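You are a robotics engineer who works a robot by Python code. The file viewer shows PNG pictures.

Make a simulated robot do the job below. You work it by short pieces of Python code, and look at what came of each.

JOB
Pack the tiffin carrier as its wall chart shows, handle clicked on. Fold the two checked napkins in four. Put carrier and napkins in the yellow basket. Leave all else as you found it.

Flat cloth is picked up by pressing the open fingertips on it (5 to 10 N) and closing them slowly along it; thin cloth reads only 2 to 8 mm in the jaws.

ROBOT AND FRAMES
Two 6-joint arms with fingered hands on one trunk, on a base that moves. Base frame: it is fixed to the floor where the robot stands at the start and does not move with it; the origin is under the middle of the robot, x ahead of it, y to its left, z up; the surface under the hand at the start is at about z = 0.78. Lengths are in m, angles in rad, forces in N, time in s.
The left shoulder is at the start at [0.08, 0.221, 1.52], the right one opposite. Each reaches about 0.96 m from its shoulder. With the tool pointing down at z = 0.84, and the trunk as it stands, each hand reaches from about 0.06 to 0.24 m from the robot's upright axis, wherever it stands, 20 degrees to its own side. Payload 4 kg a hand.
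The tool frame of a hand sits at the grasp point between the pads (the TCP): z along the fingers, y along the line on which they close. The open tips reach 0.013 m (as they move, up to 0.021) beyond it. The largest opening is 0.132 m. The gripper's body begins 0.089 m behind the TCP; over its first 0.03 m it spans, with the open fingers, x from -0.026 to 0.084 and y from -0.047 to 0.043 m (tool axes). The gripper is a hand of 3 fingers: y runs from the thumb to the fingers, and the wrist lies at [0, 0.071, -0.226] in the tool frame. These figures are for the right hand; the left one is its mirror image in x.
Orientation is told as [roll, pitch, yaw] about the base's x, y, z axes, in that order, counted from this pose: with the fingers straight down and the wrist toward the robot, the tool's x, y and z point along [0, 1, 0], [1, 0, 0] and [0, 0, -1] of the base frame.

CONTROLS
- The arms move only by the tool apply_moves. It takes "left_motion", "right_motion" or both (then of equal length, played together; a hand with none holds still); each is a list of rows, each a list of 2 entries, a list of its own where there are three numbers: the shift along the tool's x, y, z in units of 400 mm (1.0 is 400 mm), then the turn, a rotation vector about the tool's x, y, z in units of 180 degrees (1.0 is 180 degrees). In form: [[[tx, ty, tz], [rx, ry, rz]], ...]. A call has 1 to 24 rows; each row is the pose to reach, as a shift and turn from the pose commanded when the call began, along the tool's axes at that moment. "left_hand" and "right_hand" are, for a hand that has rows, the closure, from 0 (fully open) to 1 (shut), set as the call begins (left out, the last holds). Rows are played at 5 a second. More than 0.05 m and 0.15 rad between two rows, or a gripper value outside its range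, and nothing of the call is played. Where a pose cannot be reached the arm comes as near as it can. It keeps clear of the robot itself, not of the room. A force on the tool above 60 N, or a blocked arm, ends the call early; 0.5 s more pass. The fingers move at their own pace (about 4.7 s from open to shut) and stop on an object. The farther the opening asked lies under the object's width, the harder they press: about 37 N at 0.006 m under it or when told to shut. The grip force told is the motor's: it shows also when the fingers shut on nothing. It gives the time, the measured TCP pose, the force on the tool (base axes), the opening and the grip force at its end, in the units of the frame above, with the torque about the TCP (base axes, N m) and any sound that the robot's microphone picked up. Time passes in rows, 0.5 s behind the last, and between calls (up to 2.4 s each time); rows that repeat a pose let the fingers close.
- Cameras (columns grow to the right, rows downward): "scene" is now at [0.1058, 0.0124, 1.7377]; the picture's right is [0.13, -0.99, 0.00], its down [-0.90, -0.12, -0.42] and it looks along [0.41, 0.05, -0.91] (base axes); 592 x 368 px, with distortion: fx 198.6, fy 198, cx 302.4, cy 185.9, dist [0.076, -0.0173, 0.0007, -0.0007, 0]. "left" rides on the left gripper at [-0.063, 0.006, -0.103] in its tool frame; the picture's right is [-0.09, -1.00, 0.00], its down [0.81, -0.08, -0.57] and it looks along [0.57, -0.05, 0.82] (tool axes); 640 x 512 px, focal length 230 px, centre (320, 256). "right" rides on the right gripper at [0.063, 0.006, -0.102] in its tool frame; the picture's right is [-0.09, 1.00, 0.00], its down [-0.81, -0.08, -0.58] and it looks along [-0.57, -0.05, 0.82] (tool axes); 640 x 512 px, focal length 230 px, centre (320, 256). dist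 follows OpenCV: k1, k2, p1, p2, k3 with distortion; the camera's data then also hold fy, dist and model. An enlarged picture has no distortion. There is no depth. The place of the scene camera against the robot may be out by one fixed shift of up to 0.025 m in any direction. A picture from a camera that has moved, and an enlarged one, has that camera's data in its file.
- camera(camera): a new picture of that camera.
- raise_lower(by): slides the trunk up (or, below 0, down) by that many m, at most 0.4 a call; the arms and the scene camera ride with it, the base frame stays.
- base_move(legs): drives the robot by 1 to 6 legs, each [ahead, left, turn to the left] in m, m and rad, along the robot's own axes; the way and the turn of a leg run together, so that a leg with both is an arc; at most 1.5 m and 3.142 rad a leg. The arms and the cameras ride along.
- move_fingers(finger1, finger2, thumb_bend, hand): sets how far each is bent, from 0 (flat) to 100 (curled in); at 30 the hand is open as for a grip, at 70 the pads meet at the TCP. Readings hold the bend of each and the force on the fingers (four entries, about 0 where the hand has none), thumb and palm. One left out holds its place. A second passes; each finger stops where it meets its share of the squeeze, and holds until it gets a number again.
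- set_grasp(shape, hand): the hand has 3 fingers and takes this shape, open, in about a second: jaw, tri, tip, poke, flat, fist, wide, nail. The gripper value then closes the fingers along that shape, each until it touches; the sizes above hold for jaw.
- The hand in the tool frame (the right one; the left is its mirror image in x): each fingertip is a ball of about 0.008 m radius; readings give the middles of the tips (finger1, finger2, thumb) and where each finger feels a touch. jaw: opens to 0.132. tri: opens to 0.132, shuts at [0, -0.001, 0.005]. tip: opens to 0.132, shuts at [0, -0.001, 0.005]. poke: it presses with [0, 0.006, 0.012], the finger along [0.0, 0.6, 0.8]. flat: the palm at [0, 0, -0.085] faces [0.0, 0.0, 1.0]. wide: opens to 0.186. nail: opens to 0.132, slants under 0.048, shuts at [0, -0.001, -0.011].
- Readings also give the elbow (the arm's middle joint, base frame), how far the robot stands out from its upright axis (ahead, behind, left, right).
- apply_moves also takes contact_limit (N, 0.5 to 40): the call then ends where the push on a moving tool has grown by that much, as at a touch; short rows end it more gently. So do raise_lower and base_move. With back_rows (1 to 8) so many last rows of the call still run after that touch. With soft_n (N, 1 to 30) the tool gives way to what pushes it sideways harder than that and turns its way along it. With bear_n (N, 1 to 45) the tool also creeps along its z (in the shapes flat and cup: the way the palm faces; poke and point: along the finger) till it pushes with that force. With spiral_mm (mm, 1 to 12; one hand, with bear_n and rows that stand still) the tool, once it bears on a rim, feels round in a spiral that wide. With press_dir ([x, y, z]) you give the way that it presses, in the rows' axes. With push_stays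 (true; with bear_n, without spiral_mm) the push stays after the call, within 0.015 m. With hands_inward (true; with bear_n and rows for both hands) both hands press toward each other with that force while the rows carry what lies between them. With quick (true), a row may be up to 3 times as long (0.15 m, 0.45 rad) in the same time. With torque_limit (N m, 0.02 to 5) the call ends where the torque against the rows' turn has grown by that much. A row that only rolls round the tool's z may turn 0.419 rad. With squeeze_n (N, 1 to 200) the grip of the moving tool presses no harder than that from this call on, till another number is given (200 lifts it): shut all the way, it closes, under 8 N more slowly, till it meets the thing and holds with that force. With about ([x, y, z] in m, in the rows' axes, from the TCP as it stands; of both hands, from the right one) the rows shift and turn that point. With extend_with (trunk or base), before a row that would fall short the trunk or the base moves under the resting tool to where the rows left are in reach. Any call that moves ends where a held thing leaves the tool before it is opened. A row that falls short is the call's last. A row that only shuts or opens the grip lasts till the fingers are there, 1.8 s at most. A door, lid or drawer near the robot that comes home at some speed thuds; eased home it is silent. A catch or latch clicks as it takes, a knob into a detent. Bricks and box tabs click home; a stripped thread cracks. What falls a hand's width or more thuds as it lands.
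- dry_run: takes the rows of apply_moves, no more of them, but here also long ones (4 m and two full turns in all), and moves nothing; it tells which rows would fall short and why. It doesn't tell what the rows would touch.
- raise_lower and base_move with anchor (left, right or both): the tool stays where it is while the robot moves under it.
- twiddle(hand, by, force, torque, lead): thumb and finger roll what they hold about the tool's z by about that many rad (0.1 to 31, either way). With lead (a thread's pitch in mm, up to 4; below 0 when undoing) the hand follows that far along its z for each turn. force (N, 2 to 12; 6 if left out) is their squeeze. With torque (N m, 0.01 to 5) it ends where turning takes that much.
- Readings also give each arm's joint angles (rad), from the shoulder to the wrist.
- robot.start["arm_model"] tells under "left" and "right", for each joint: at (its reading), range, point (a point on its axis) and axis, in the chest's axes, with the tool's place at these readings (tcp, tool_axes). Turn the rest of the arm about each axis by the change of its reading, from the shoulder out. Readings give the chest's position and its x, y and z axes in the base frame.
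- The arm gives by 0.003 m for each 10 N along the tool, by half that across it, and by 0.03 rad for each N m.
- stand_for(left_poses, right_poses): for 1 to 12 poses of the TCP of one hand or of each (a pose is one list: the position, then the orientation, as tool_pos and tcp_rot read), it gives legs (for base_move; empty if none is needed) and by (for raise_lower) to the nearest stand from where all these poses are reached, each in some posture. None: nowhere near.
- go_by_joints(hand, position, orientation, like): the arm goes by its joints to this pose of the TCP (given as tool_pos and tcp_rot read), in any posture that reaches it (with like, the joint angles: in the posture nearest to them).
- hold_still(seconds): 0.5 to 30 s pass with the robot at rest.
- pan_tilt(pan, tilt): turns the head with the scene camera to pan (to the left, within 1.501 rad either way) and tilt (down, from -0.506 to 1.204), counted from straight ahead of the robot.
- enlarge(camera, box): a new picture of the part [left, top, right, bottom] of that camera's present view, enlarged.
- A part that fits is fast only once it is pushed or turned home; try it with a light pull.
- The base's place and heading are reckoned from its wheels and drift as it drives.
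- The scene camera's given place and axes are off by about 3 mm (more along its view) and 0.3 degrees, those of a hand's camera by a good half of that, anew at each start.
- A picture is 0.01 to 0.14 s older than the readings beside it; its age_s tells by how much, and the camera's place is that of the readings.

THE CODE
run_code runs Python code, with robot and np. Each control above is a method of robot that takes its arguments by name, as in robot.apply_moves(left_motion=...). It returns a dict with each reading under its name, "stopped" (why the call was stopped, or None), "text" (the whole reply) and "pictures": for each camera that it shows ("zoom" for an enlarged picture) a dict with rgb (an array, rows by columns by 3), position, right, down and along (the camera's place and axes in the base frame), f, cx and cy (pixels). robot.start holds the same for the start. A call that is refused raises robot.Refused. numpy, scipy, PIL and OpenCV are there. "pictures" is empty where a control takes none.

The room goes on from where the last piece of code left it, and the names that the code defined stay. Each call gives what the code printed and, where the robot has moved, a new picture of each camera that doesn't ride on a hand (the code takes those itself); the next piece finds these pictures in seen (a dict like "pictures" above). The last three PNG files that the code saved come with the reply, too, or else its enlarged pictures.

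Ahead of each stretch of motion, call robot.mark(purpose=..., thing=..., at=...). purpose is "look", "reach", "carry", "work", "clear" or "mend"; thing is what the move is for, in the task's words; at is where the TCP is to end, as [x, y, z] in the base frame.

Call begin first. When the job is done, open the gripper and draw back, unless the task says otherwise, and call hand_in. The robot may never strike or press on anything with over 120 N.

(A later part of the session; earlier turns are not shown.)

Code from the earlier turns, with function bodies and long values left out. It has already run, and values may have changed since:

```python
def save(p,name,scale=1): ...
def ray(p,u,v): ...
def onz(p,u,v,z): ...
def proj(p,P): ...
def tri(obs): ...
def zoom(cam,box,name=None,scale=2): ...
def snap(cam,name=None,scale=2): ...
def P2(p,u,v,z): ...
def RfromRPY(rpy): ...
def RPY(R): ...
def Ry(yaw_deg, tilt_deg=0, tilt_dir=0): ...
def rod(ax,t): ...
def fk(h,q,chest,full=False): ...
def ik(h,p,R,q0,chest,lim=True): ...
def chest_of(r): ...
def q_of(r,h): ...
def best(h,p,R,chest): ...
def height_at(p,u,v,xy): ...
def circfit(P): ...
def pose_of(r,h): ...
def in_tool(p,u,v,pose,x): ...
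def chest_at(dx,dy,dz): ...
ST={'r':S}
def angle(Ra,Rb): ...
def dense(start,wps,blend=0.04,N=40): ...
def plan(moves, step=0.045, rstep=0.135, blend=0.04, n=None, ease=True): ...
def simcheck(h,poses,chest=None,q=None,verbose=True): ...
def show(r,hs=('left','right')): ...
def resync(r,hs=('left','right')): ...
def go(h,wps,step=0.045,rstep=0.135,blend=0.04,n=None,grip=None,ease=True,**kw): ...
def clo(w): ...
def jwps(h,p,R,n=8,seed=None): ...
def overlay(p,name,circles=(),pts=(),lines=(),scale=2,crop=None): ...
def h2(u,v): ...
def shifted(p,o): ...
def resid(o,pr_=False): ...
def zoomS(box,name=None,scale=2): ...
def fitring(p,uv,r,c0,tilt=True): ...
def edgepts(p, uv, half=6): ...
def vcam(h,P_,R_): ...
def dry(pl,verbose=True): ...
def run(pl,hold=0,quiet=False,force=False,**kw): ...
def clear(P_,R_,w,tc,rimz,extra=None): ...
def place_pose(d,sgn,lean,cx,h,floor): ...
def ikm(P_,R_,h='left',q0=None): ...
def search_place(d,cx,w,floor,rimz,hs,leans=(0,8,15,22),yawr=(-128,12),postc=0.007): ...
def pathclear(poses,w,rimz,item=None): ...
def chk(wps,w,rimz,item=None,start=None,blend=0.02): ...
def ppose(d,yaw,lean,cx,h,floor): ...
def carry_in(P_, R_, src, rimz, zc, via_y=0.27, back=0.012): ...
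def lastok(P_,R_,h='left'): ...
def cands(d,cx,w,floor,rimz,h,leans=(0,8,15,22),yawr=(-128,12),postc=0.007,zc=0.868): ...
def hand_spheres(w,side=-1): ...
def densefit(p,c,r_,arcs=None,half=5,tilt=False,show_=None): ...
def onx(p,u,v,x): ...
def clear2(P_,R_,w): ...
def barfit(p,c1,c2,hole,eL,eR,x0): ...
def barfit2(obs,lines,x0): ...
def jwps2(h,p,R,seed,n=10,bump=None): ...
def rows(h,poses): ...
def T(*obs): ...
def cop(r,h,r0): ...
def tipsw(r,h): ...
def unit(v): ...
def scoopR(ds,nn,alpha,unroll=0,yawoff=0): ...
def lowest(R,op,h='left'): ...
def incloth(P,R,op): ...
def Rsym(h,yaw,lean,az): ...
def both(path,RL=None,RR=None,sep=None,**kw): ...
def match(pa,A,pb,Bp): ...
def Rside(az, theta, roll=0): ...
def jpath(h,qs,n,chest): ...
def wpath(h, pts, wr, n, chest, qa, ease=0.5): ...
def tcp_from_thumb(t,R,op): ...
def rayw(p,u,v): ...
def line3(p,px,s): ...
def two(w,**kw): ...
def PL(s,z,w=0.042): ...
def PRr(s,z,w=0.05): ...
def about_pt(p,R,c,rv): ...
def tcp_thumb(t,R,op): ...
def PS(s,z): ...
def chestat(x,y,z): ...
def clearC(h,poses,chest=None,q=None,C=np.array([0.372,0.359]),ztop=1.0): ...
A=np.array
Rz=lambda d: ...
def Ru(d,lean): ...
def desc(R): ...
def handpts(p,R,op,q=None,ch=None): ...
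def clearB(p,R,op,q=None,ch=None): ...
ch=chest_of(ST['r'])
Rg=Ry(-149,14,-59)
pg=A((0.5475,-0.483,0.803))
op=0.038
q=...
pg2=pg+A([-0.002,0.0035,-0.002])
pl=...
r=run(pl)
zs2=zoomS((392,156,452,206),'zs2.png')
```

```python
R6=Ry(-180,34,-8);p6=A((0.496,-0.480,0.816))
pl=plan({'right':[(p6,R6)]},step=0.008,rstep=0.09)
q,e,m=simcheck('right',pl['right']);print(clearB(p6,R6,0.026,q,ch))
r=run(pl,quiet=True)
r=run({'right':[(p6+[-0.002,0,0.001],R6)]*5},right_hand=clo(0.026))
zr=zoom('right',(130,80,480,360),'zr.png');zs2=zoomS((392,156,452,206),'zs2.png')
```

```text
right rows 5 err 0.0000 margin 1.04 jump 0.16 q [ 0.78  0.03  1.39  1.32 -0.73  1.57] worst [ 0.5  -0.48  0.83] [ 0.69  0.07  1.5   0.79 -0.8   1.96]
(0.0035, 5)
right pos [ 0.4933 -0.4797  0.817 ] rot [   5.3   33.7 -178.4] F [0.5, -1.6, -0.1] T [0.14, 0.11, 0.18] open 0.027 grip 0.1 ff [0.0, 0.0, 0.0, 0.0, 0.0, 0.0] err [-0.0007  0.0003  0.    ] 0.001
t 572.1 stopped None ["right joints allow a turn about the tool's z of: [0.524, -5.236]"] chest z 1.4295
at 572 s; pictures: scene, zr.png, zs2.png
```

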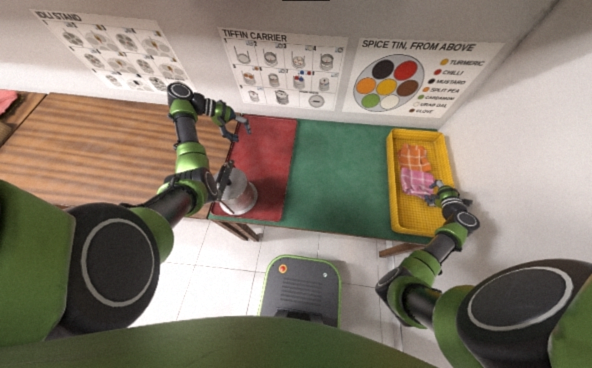

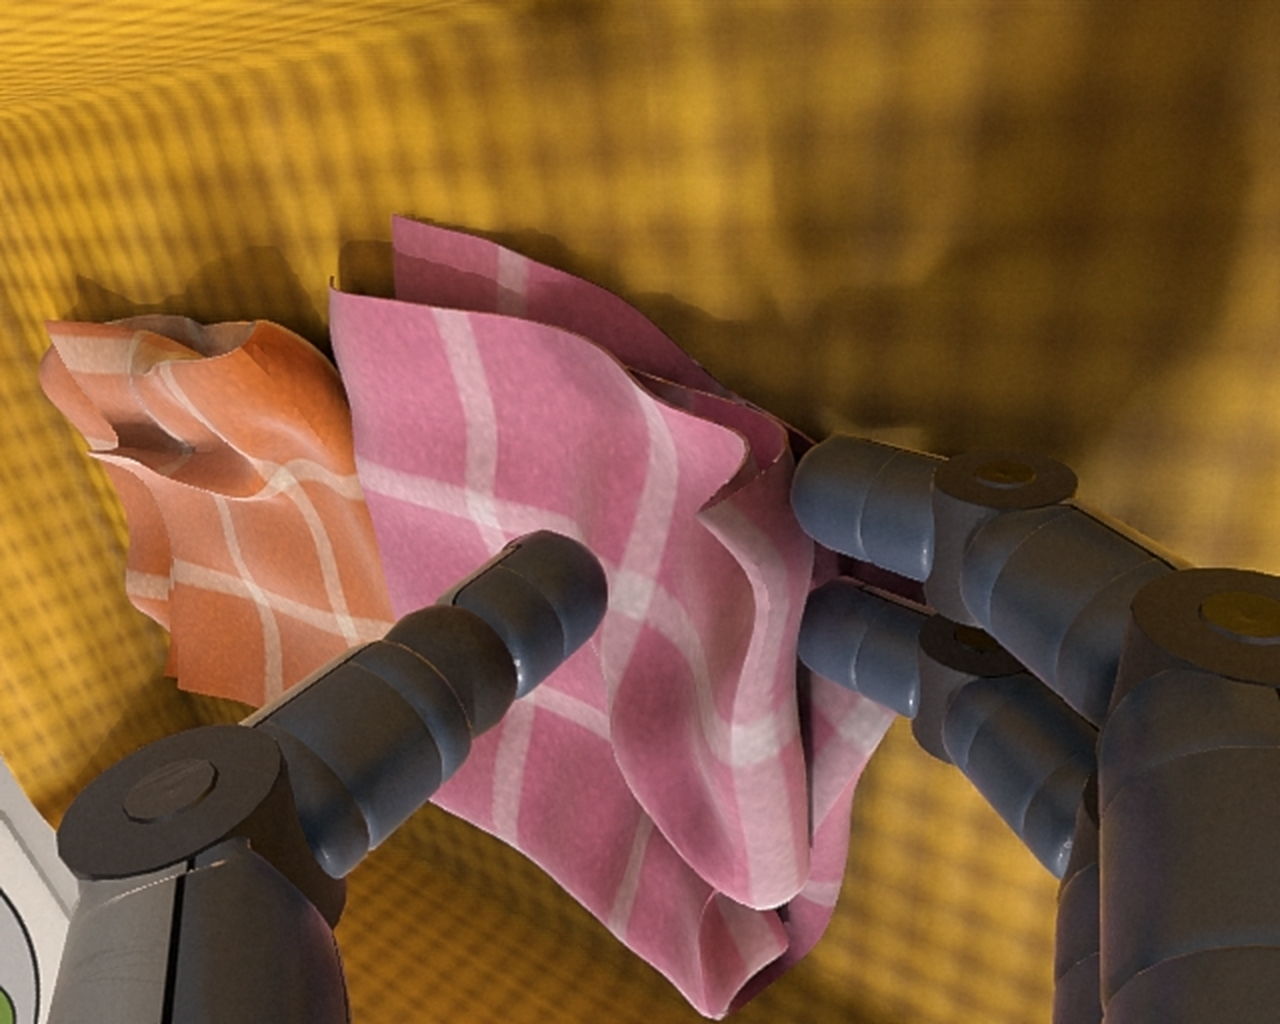

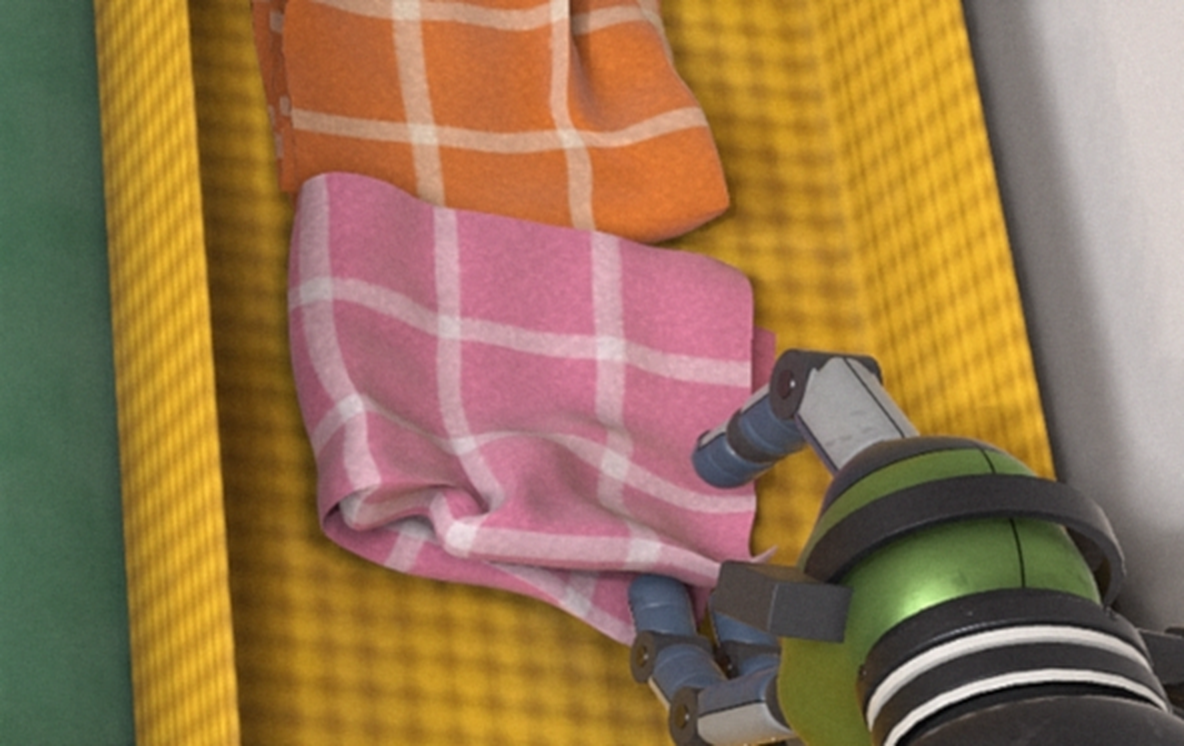

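```python
robot.mark(purpose='clear',thing='pink napkin',at=[0.50,-0.46,0.89])
pl=plan({'right':[((0.468,-0.478,0.826),Ry(-180,28,-8)),((0.47,-0.47,0.875),Ry(-178,20,-8)),((0.52,-0.455,0.895),Ry(-175,10,-8))]},step=0.016,rstep=0.09,blend=0.02)
qq=q_of(ST['r'],'right');o=[]
for pp,RR in pl['right']:
    qq,e,m=ik('right',pp,RR,qq,ch);o.append(clearB(pp,RR,0.026,qq,ch))
print(min(o),qq.round(2))
r=run(pl)
pR=snap('right','r.png');zs2=zoomS((380,140,470,245),'zs2.png');zs=zoomS((392,156,452,206),'zs.png')
```

```text
(0.0082, 5) [ 0.61  0.19  1.6   0.55 -1.11  2.35]
right pos [ 0.5189 -0.455   0.8952] rot [   2.2    9.8 -175.1] F [-0.4, -0.8, 0.1] T [0.1, -0.01, 0.05] open 0.0265 grip 0.0 ff [0.0, 0.0, 0.0, 0.1, 0.0, 0.0] err [-0.0011  0.      0.0002] 0.005
t 574.5 stopped None ["right joints allow a turn about the tool's z of: [0.524, -1.571]"] chest z 1.4295
at 575 s; pictures: scene, r.png, zs2.png, zs.png
```

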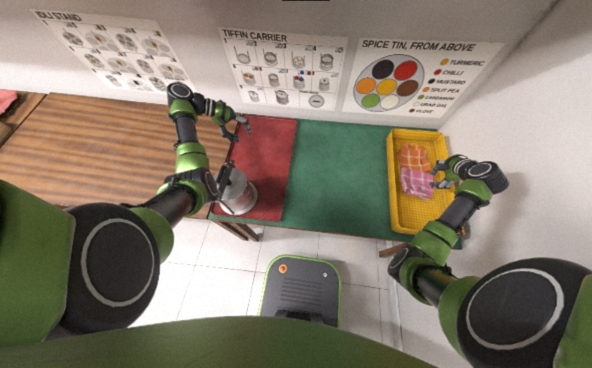

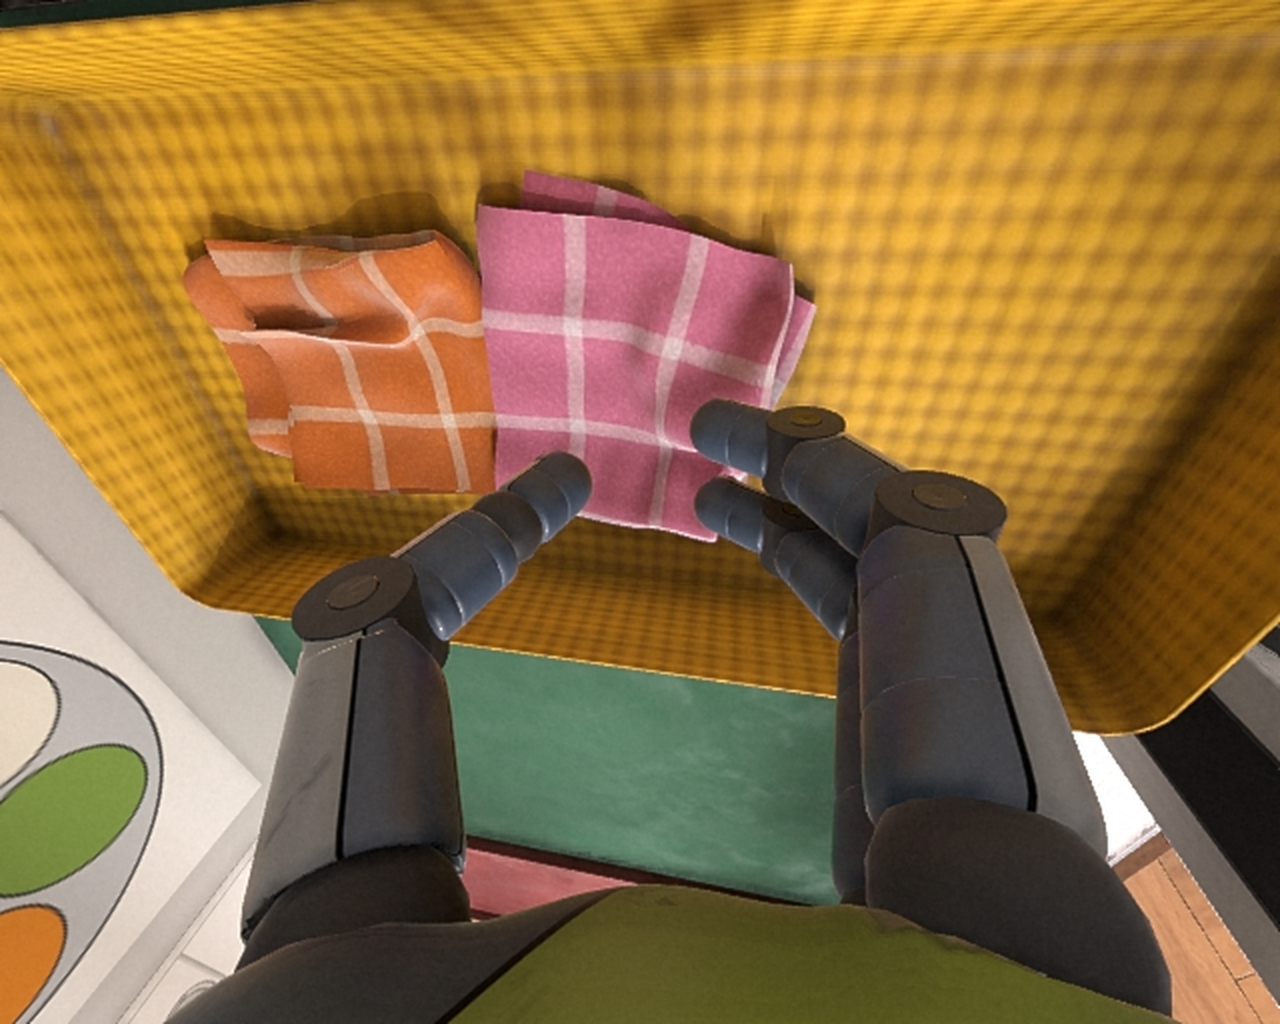

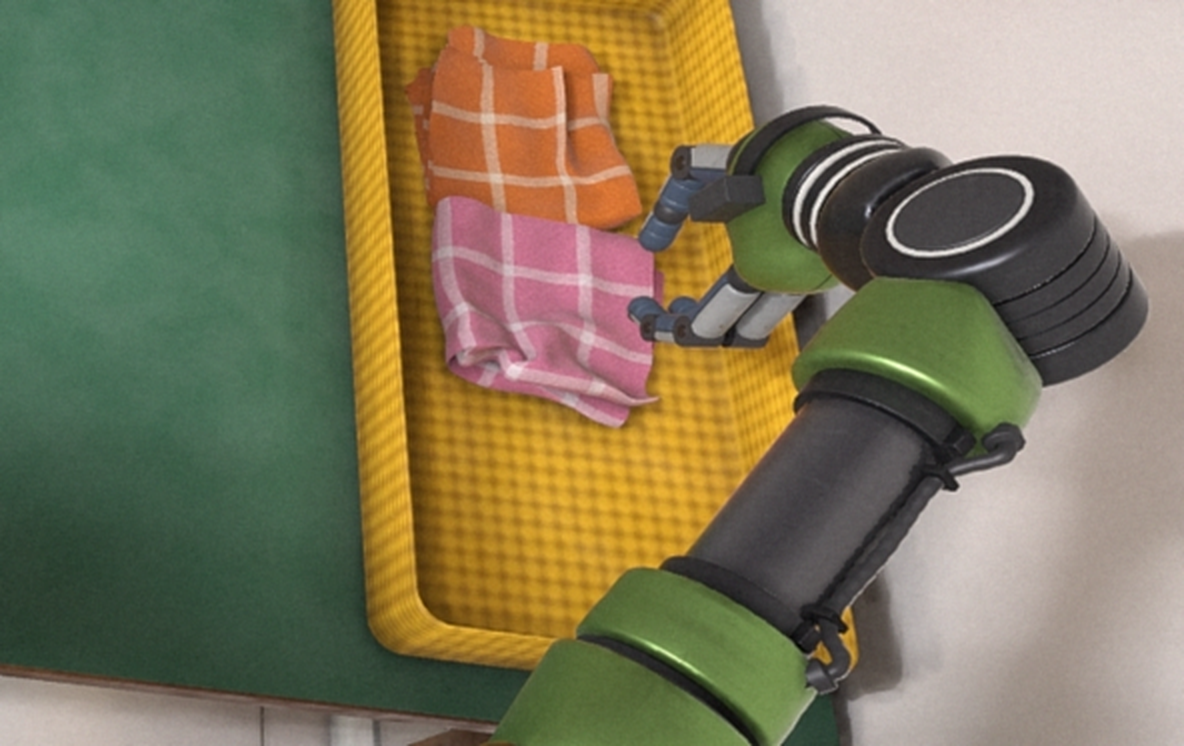

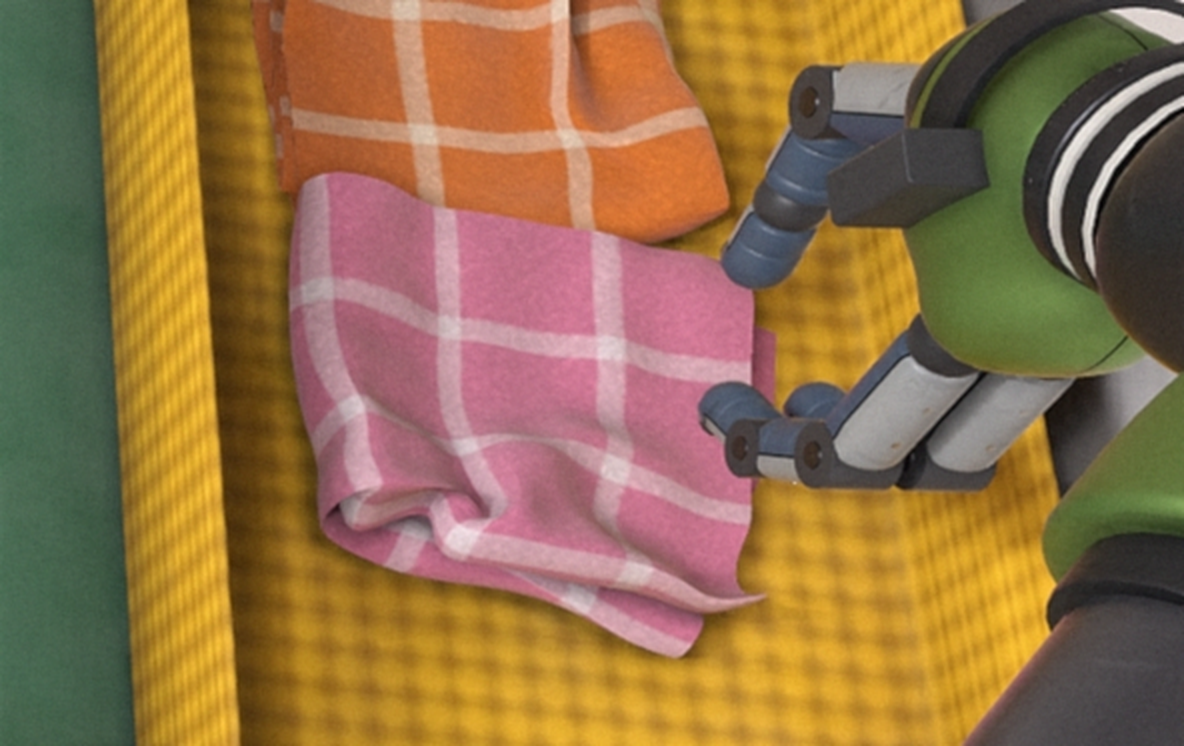

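```python
p=snap('scene','s0.png')
z1=zoomS((380,125,470,245),'z1.png')
z2=zoomS((195,150,280,235),'z2.png')
print(ST['r']['text'] if 'text' in ST['r'] else ST['r'])
```

```text
time_s: 574.5
left_tool_pos: [0.595, 0.3558, 0.9509]
left_tcp_rot: [0.129, 0.359, 1.946]
left_force: [0.2, 0.3, -0.1]
left_torque: [-0.04, 0.02, -0.02]
left_opening: 0.0442
left_grasp_force: 0.2
left_shape: jaw
left_bend: [56.0, 57.0, 57.0]
left_finger forces: [0.1, 0.0, 0.1, 0.0, 0.0, 0.0]
left_fingertips: [[-0.012, 0.0297, 0.0065], [0.0116, 0.0298, 0.0047], [-0.0002, -0.0319, 0.0043]]
left_joint angles: [0.454, 0.574, 0.0, 1.114, 1.077, -1.792, 1.717]
left_elbow: [0.257, 0.35, 1.135]
right_tool_pos: [0.5189, -0.455, 0.8952]
right_tcp_rot: [0.038, 0.171, -3.056]
right_force: [-0.4, -0.8, 0.1]
right_torque: [0.1, -0.01, 0.05]
right_opening: 0.0265
right_grasp_force: 0.0
right_shape: jaw
right_bend: [62.0, 62.0, 61.0]
right_finger forces: [0.0, 0.0, 0.0, 0.1, 0.0, 0.0]
right_fingertips: [[0.0125, 0.021, 0.0055], [-0.0118, 0.0216, 0.0049], [0.0005, -0.023, 0.004]]
right_joint angles: [0.623, 0.183, 0.0, 1.613, 0.56, -1.114, 2.349]
right_elbow: [0.13, -0.256, 1.068]
right joints allow a turn about the tool's z of: [0.524, -1.571]
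trunk travel left (down, up): [-0.682, 0.158]
robot x, y, heading: [-0.036, 0.0269, 0.001]
stands out: [0.71, 0.29, 0.54, 0.57]
chest position: [-0.0313, 0.0266, 1.4295]
chest axes: [[1.0, -0.0007, -0.0026], [0.0007, 1.0, -0.0001], [0.0026, 0.0, 1.0]]
head pan, tilt: [0.131, 1.136]
at 575 s; pictures: s0.png, z1.png, z2.png
```

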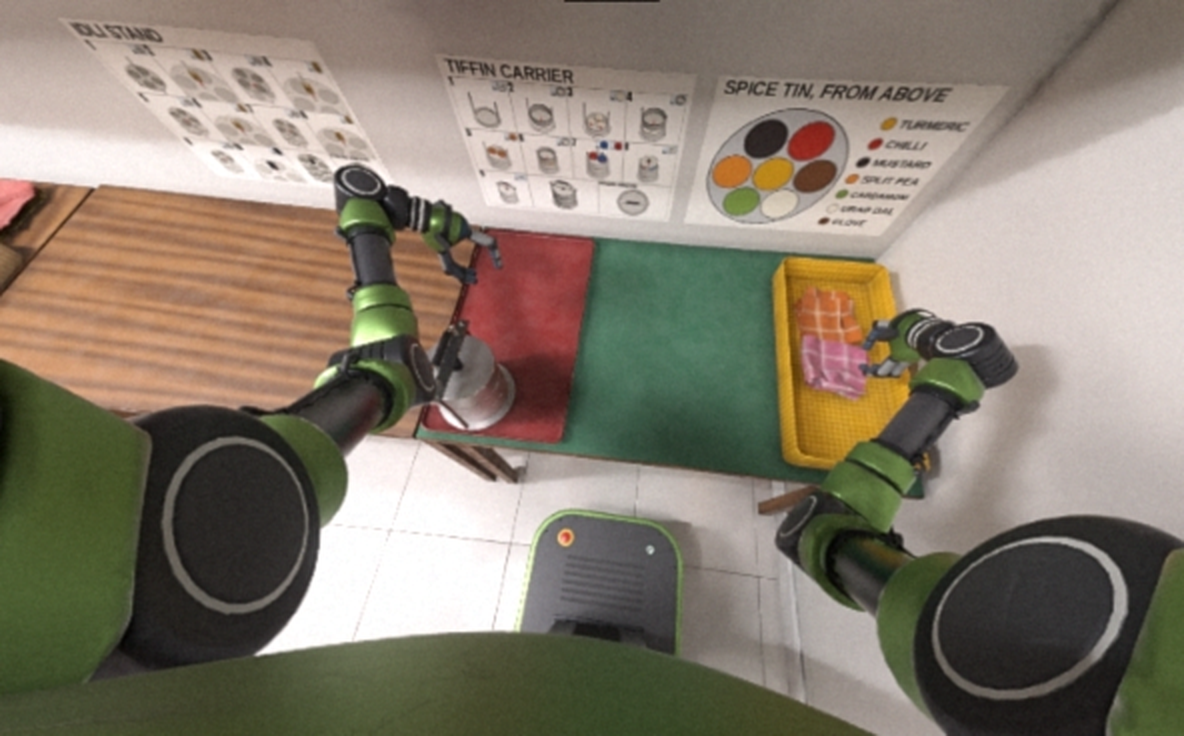

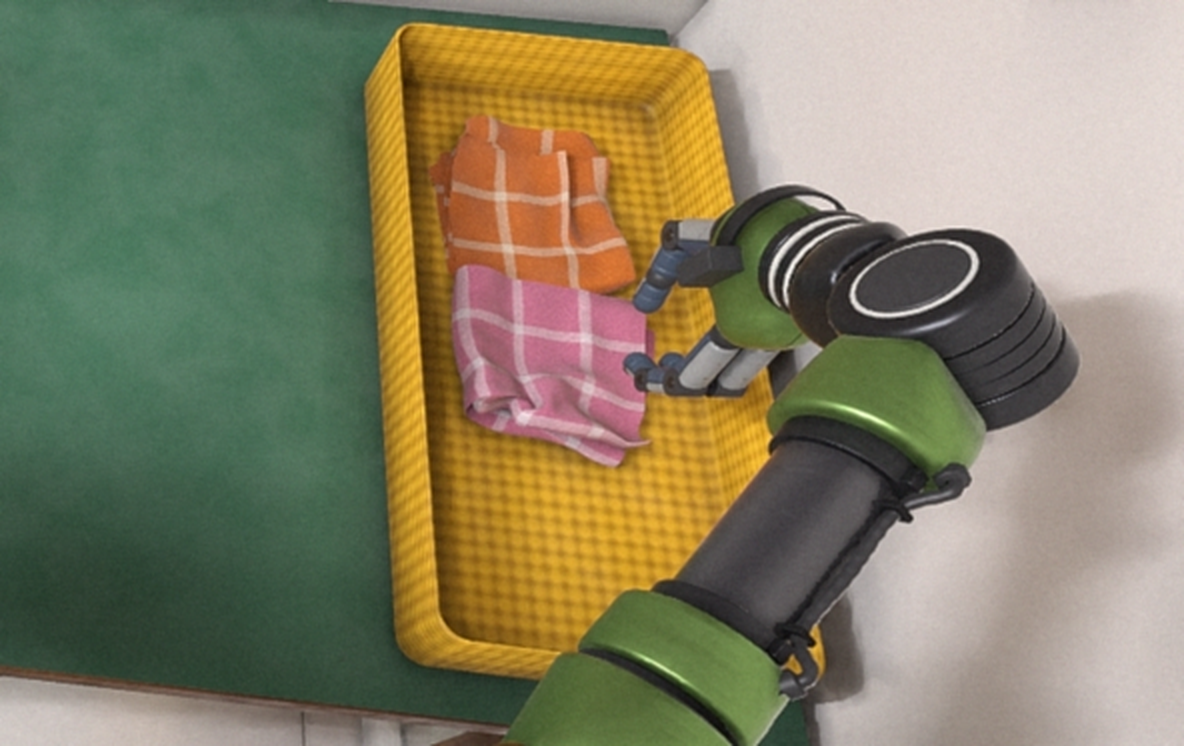

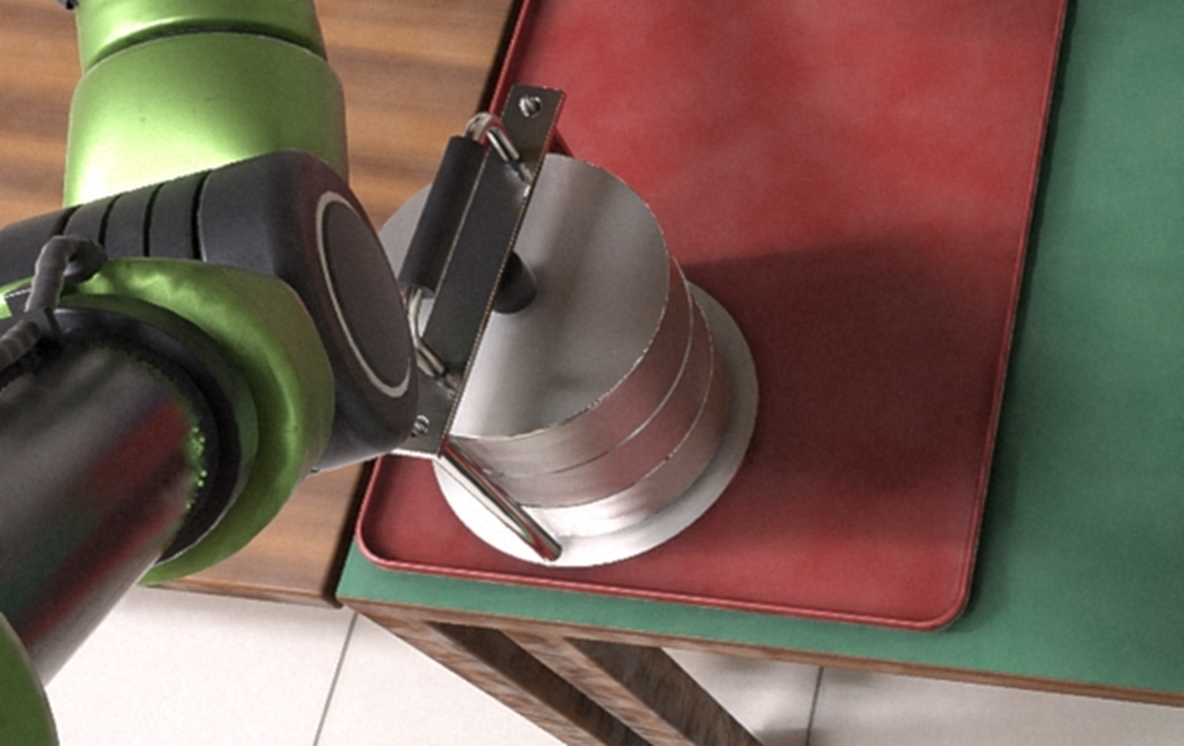

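```python
pr=snap('right','r0.png')
z3=zoomS((408,160,445,197),'z3.png')
print(pr['position'],pr['along'])
for u,v in [(405,85),(655,108),(442,615),(470,420),(615,465),(648,440),(455,270),(645,305),(475,118),(600,150)]:
    print(u,v,P2(z1,u,v,0.785).round(3))
for u,v in [(405,25),(690,52),(415,655),(545,672),(400,300),(432,600)]:
    print('rim',u,v,P2(z1,u,v,0.852).round(3))
```

```text
[ 0.5006 -0.516   0.9982] [ 0.146   0.5555 -0.8186]
405 85 [ 0.796 -0.352  0.785]
655 108 [ 0.799 -0.557  0.785]
442 615 [ 0.341 -0.352  0.785]
470 420 [ 0.492 -0.383  0.785]
615 465 [ 0.47  -0.484  0.785]
648 440 [ 0.493 -0.511  0.785]
455 270 [ 0.62  -0.381  0.785]
645 305 [ 0.608 -0.524  0.785]
475 118 [ 0.769 -0.408  0.785]
600 150 [ 0.75  -0.507  0.785]
rim 405 25 [ 0.799 -0.326  0.852]
rim 690 52 [ 0.801 -0.546  0.852]
rim 415 655 [ 0.293 -0.304  0.852]
rim 545 672 [ 0.292 -0.383  0.852]
rim 400 300 [ 0.547 -0.308  0.852]
rim 432 600 [ 0.33  -0.317  0.852]
at 575 s; pictures: r0.png, z3.png
```

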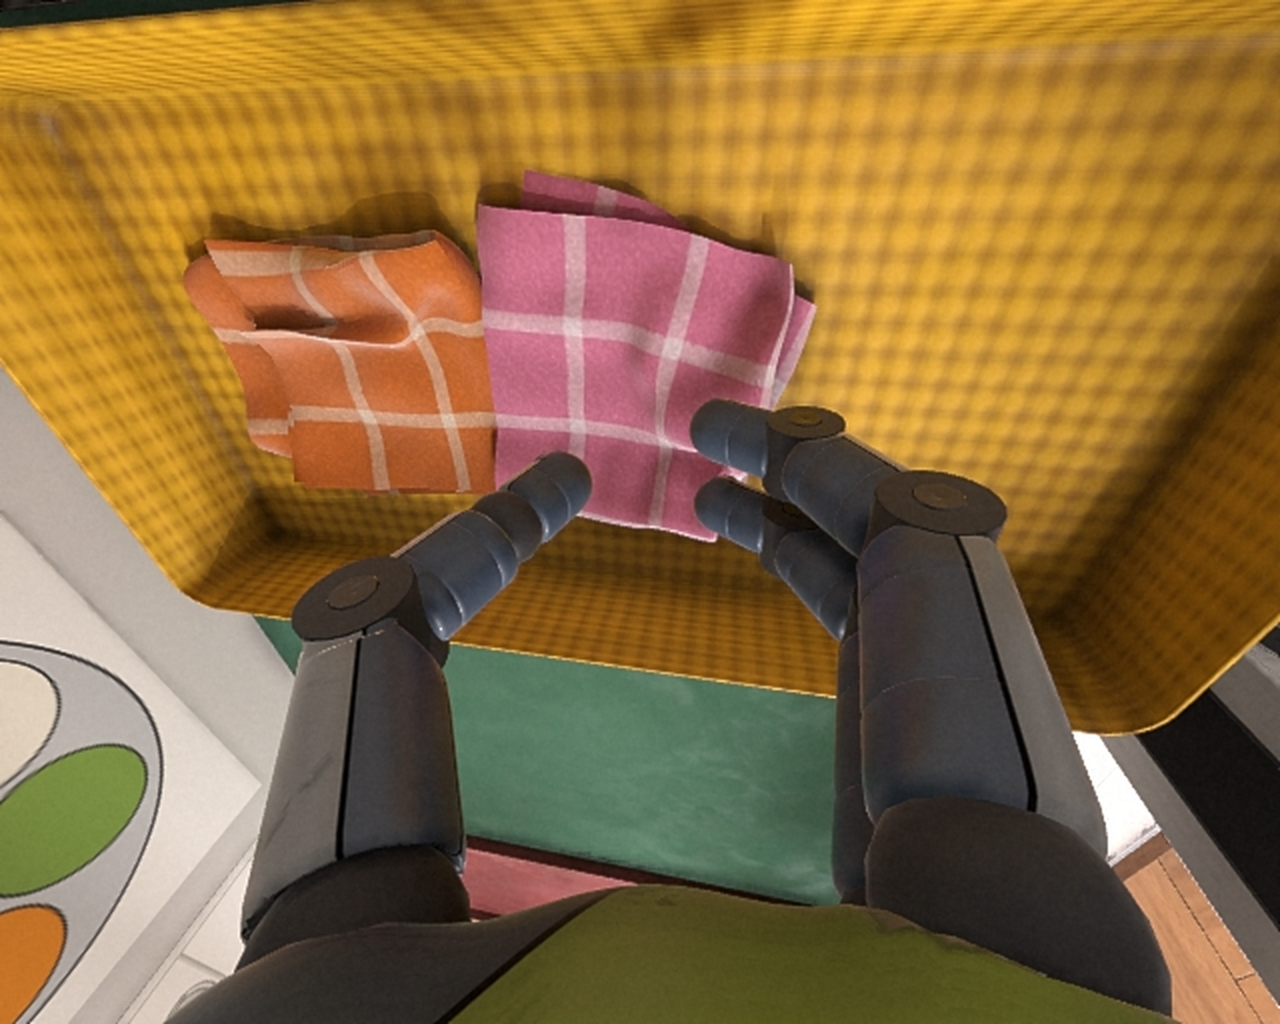

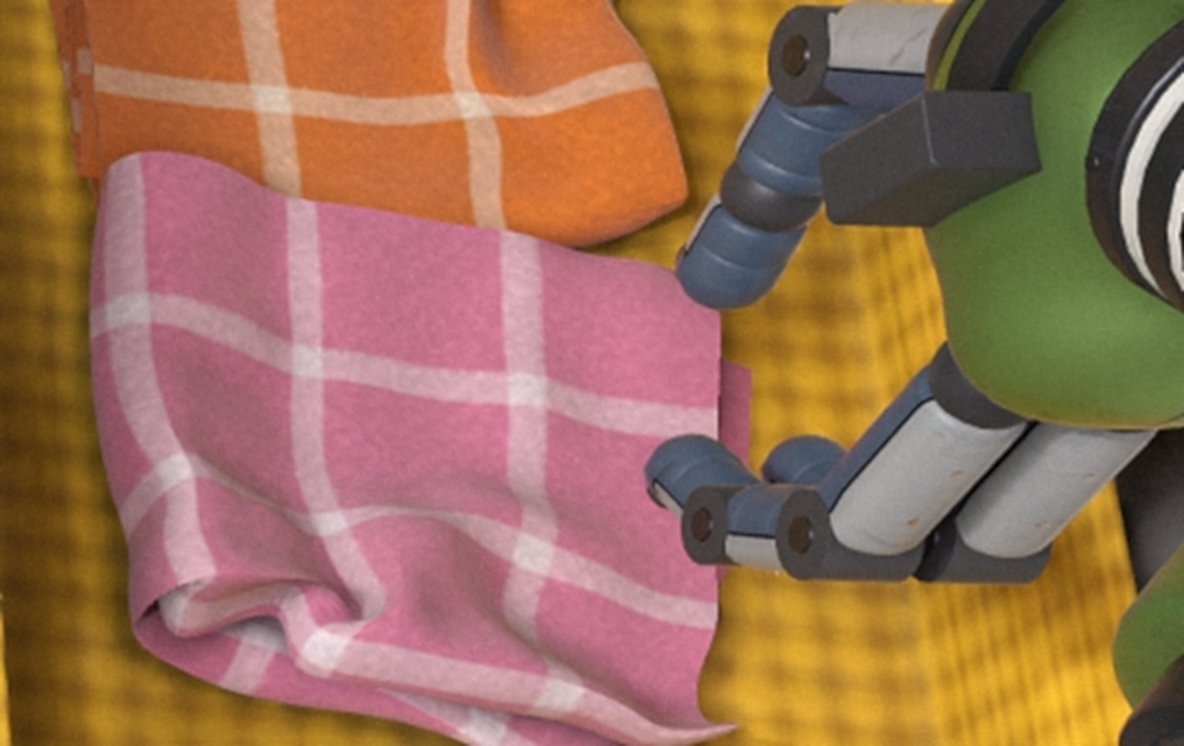

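```python
zr=zoom('right',(290,90,450,290),'zr.png')
z3=zoomS((408,168,442,202),'z3.png')
zl=snap('left','l0.png')
```

```text
at 575 s; pictures: zr.png, z3.png, l0.png
```

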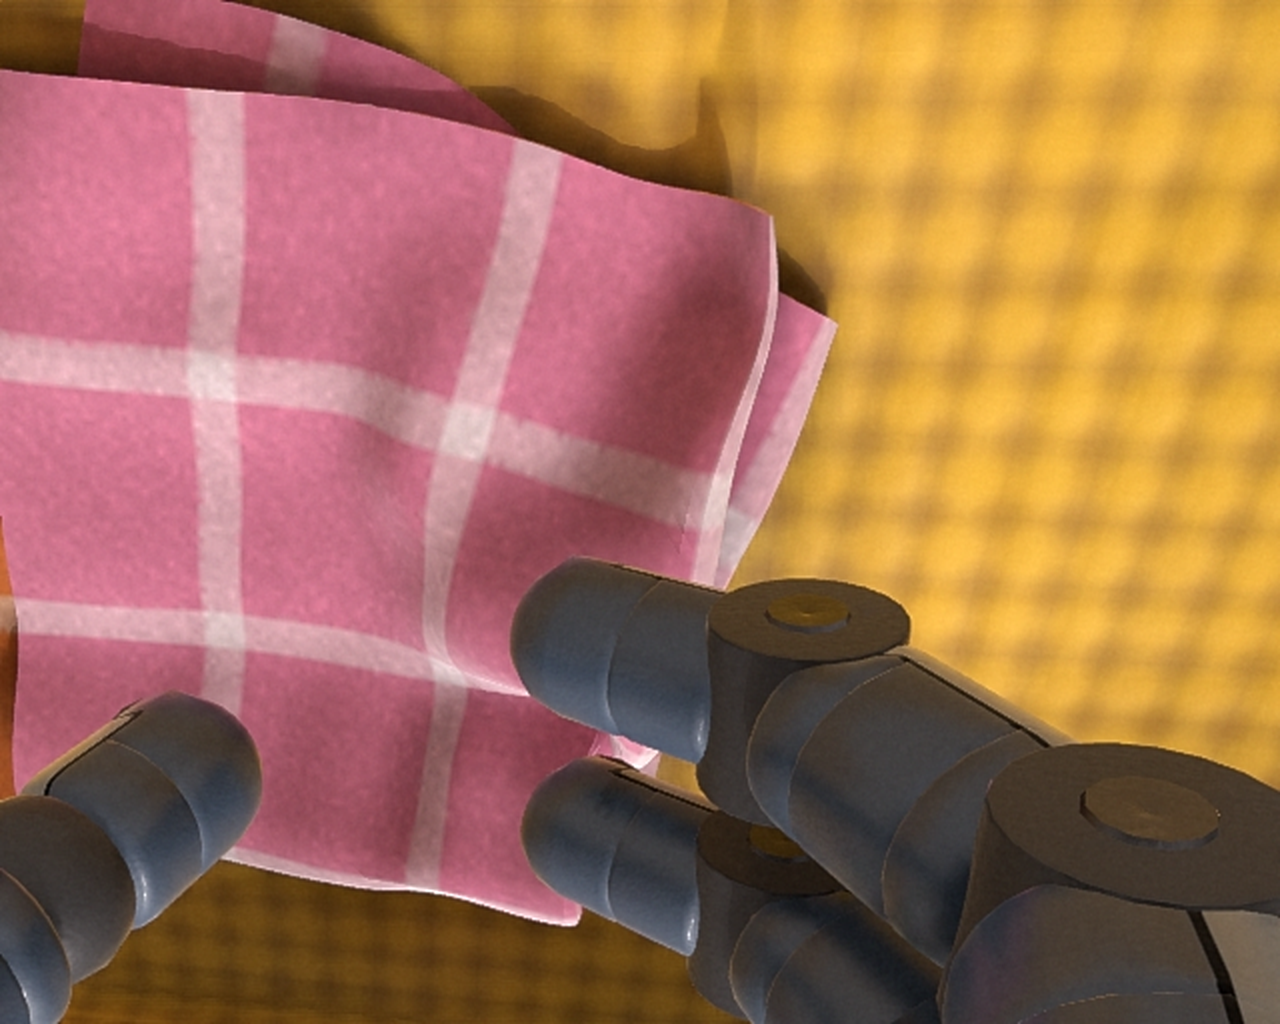

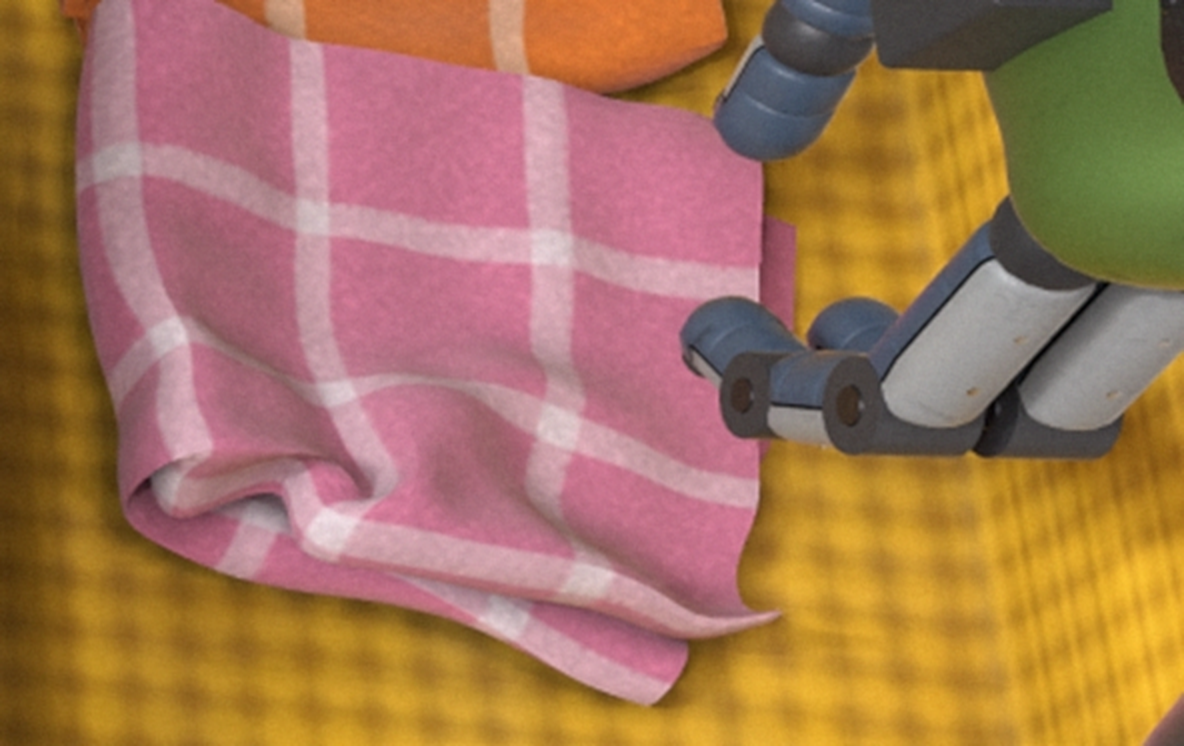

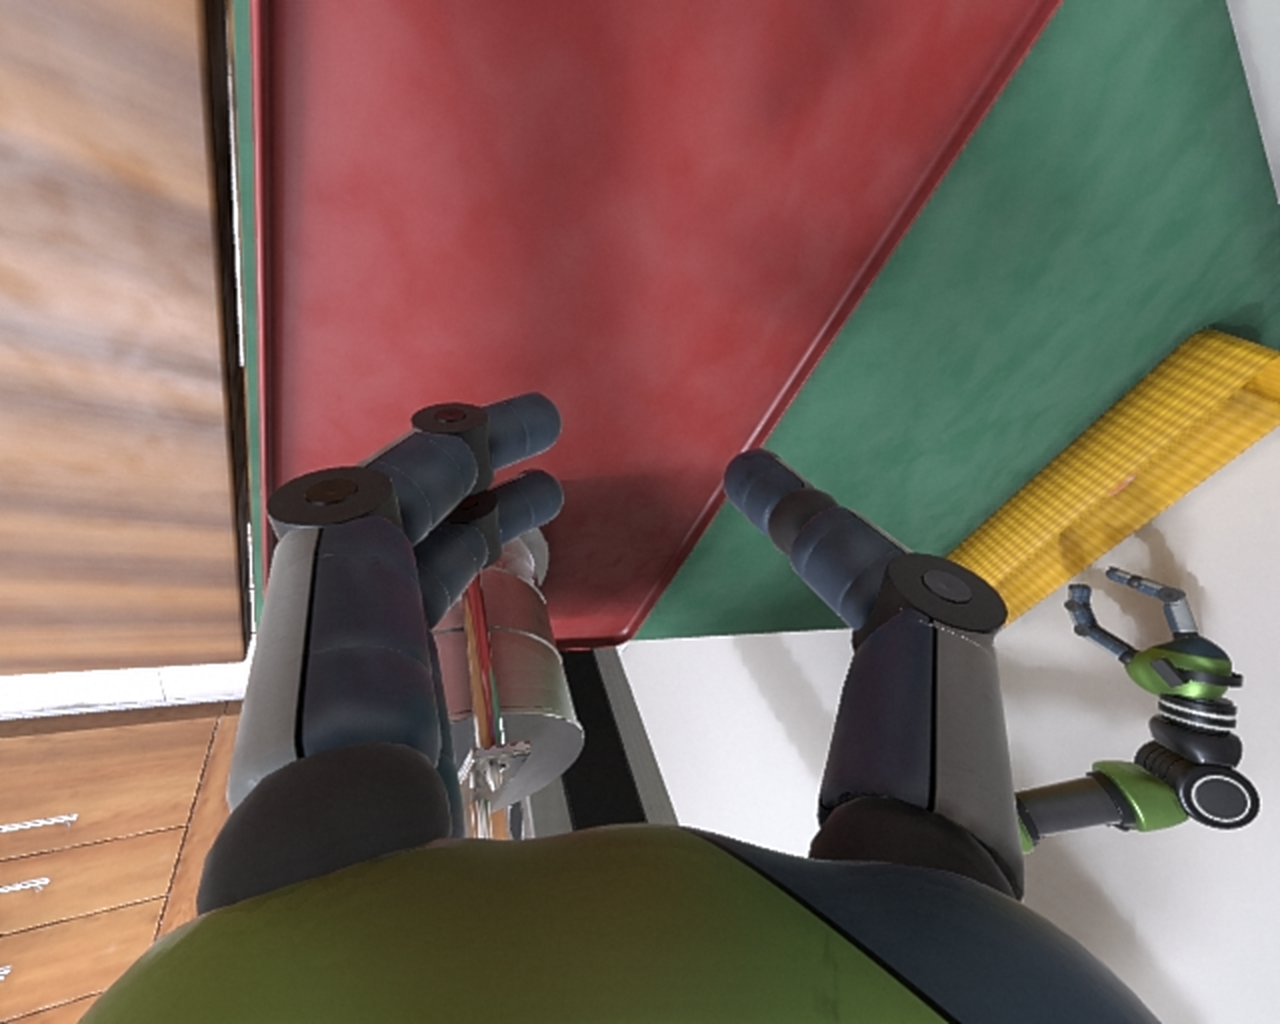

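```python
for n,a,b in [('topcorner',(772,214),(778,616)),('lowcorner',(836,322),(652,706)),('A',(468,432),(556,425)),('B',(213,372),(550,245)),('C',(222,630),(313,215)),('D',(445,670),(335,392)),('crease x',(715,505),(590,577)),('edgeA',(538,145),(756,493)),('edgeB',(215,90),(757,282)),('E',(422,890),(170,338)),('ctr',(578,922),(150,480))]:
    print(n,T((zr,*a),(z3,*b)))
ch=chest_of(ST['r'])
for R in (Ry(-180),Ry(-175,5,-8),Ry(-175,10,-8)):
    for p in (A([0.62,-0.45,0.80]),A([0.645,-0.45,0.80]),A([0.50,-0.46,0.80])):
        q,e,m=ik('right',p,R,q_of(ST['r'],'right'),ch);print(p,round(e,4),round(m,2),q.round(2),clearB(p,R,0.13,q,ch))
```

```text
topcorner (array([ 0.48  , -0.4979,  0.8076]), [0.0006, 0.0006])
lowcorner (array([ 0.4656, -0.4814,  0.7891]), [0.0005, 0.0005])
A (array([ 0.5225, -0.4645,  0.7973]), [0.0008, 0.0008])
B (array([ 0.568 , -0.4714,  0.7914]), [0.0012, 0.0012])
C (array([ 0.5706, -0.423 ,  0.7895]), [0.0006, 0.0006])
D (array([ 0.5253, -0.4205,  0.7957]), [0.0005, 0.0005])
crease x (array([ 0.482 , -0.4588,  0.8116]), [0.0003, 0.0003])
edgeA (array([ 0.5136, -0.5053,  0.7946]), [0.0008, 0.0008])
edgeB (array([ 0.5632, -0.5123,  0.7941]), [0.0012, 0.0012])
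E (array([ 0.5264, -0.38  ,  0.8103]), [0.0002, 0.0002])
ctr (array([ 0.495 , -0.3744,  0.8079]), [0.0007, 0.0007])
[ 0.62 -0.45  0.8 ] 0.0 0.56 [ 0.46  0.59  0.76  0.43 -0.75  2.45] (-0.0005, 0)
[ 0.645 -0.45   0.8  ] 0.0 0.48 [ 0.45  0.73  0.51  0.48 -0.64  2.4 ] (-0.0005, 0)
[ 0.5  -0.46  0.8 ] 0.0 0.61 [ 0.6   0.24  1.3   0.45 -0.98  2.4 ] (-0.0005, 0)
[ 0.62 -0.45  0.8 ] 0.0 0.74 [ 0.49  0.53  0.84  0.57 -0.75  2.26] (-0.007, 5)
[ 0.645 -0.45   0.8  ] 0.0001 0.61 [ 0.47  0.64  0.65  0.61 -0.67  2.22] (-0.007, 5)
[ 0.5  -0.46  0.8 ] 0.0 0.78 [ 0.63  0.2   1.33  0.58 -0.97  2.22] (-0.007, 5)
[ 0.62 -0.45  0.8 ] 0.0 0.82 [ 0.5   0.47  0.91  0.66 -0.7   2.18] (-0.0133, 5)
[ 0.645 -0.45   0.8  ] 0.0 0.72 [ 0.48  0.57  0.75  0.7  -0.64  2.14] (-0.0133, 5)
[ 0.5  -0.46  0.8 ] 0.0 0.87 [ 0.65  0.16  1.36  0.67 -0.91  2.13] (-0.0133, 5)
at 575 s; pictures: none, as the robot has not moved
```

```python
R=Ry(-180)
robot.mark(purpose='reach',thing='the two folded napkins, to make room for the carrier',at=[0.622,-0.445,0.808])
pl=plan({'right':[(A([0.622,-0.445,0.87]),R),(A([0.622,-0.445,0.825]),R)]},step=0.02,blend=0.03,n=16)
print([clearB(p,Rr,0.132) for p,Rr in pl['right'][::3]])
r=run(pl,right_hand=0.0)
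print(tipsw(r,'right'))
pr=snap('right','r0.png')
z1=zoomS((395,135,455,200),'z1.png')
```

```text
[(0.0457, 16), (0.0479, 16), (0.05, 16), (0.0519, 16), (0.0474, 0), (0.0245, 5)]
right pos [ 0.6211 -0.4454  0.8247] rot [ -0.2   0.1 180. ] F [-0.1, 0.0, 0.3] T [0.01, 0.01, 0.04] open 0.1316 grip 0.0 ff [0.0, 0.1, 0.0, 0.1, 0.1, 0.1] err [-0.0009 -0.0004 -0.0003] 0.004
t 578.1 stopped None ["right joints allow a turn about the tool's z of: [0.175, -0.873]"] chest z 1.4295
[array([ 0.5475, -0.4574,  0.8189]), array([ 0.5467, -0.4326,  0.8191]), array([ 0.6972, -0.4451,  0.8203])]
at 578 s; pictures: scene, r0.png, z1.png
```

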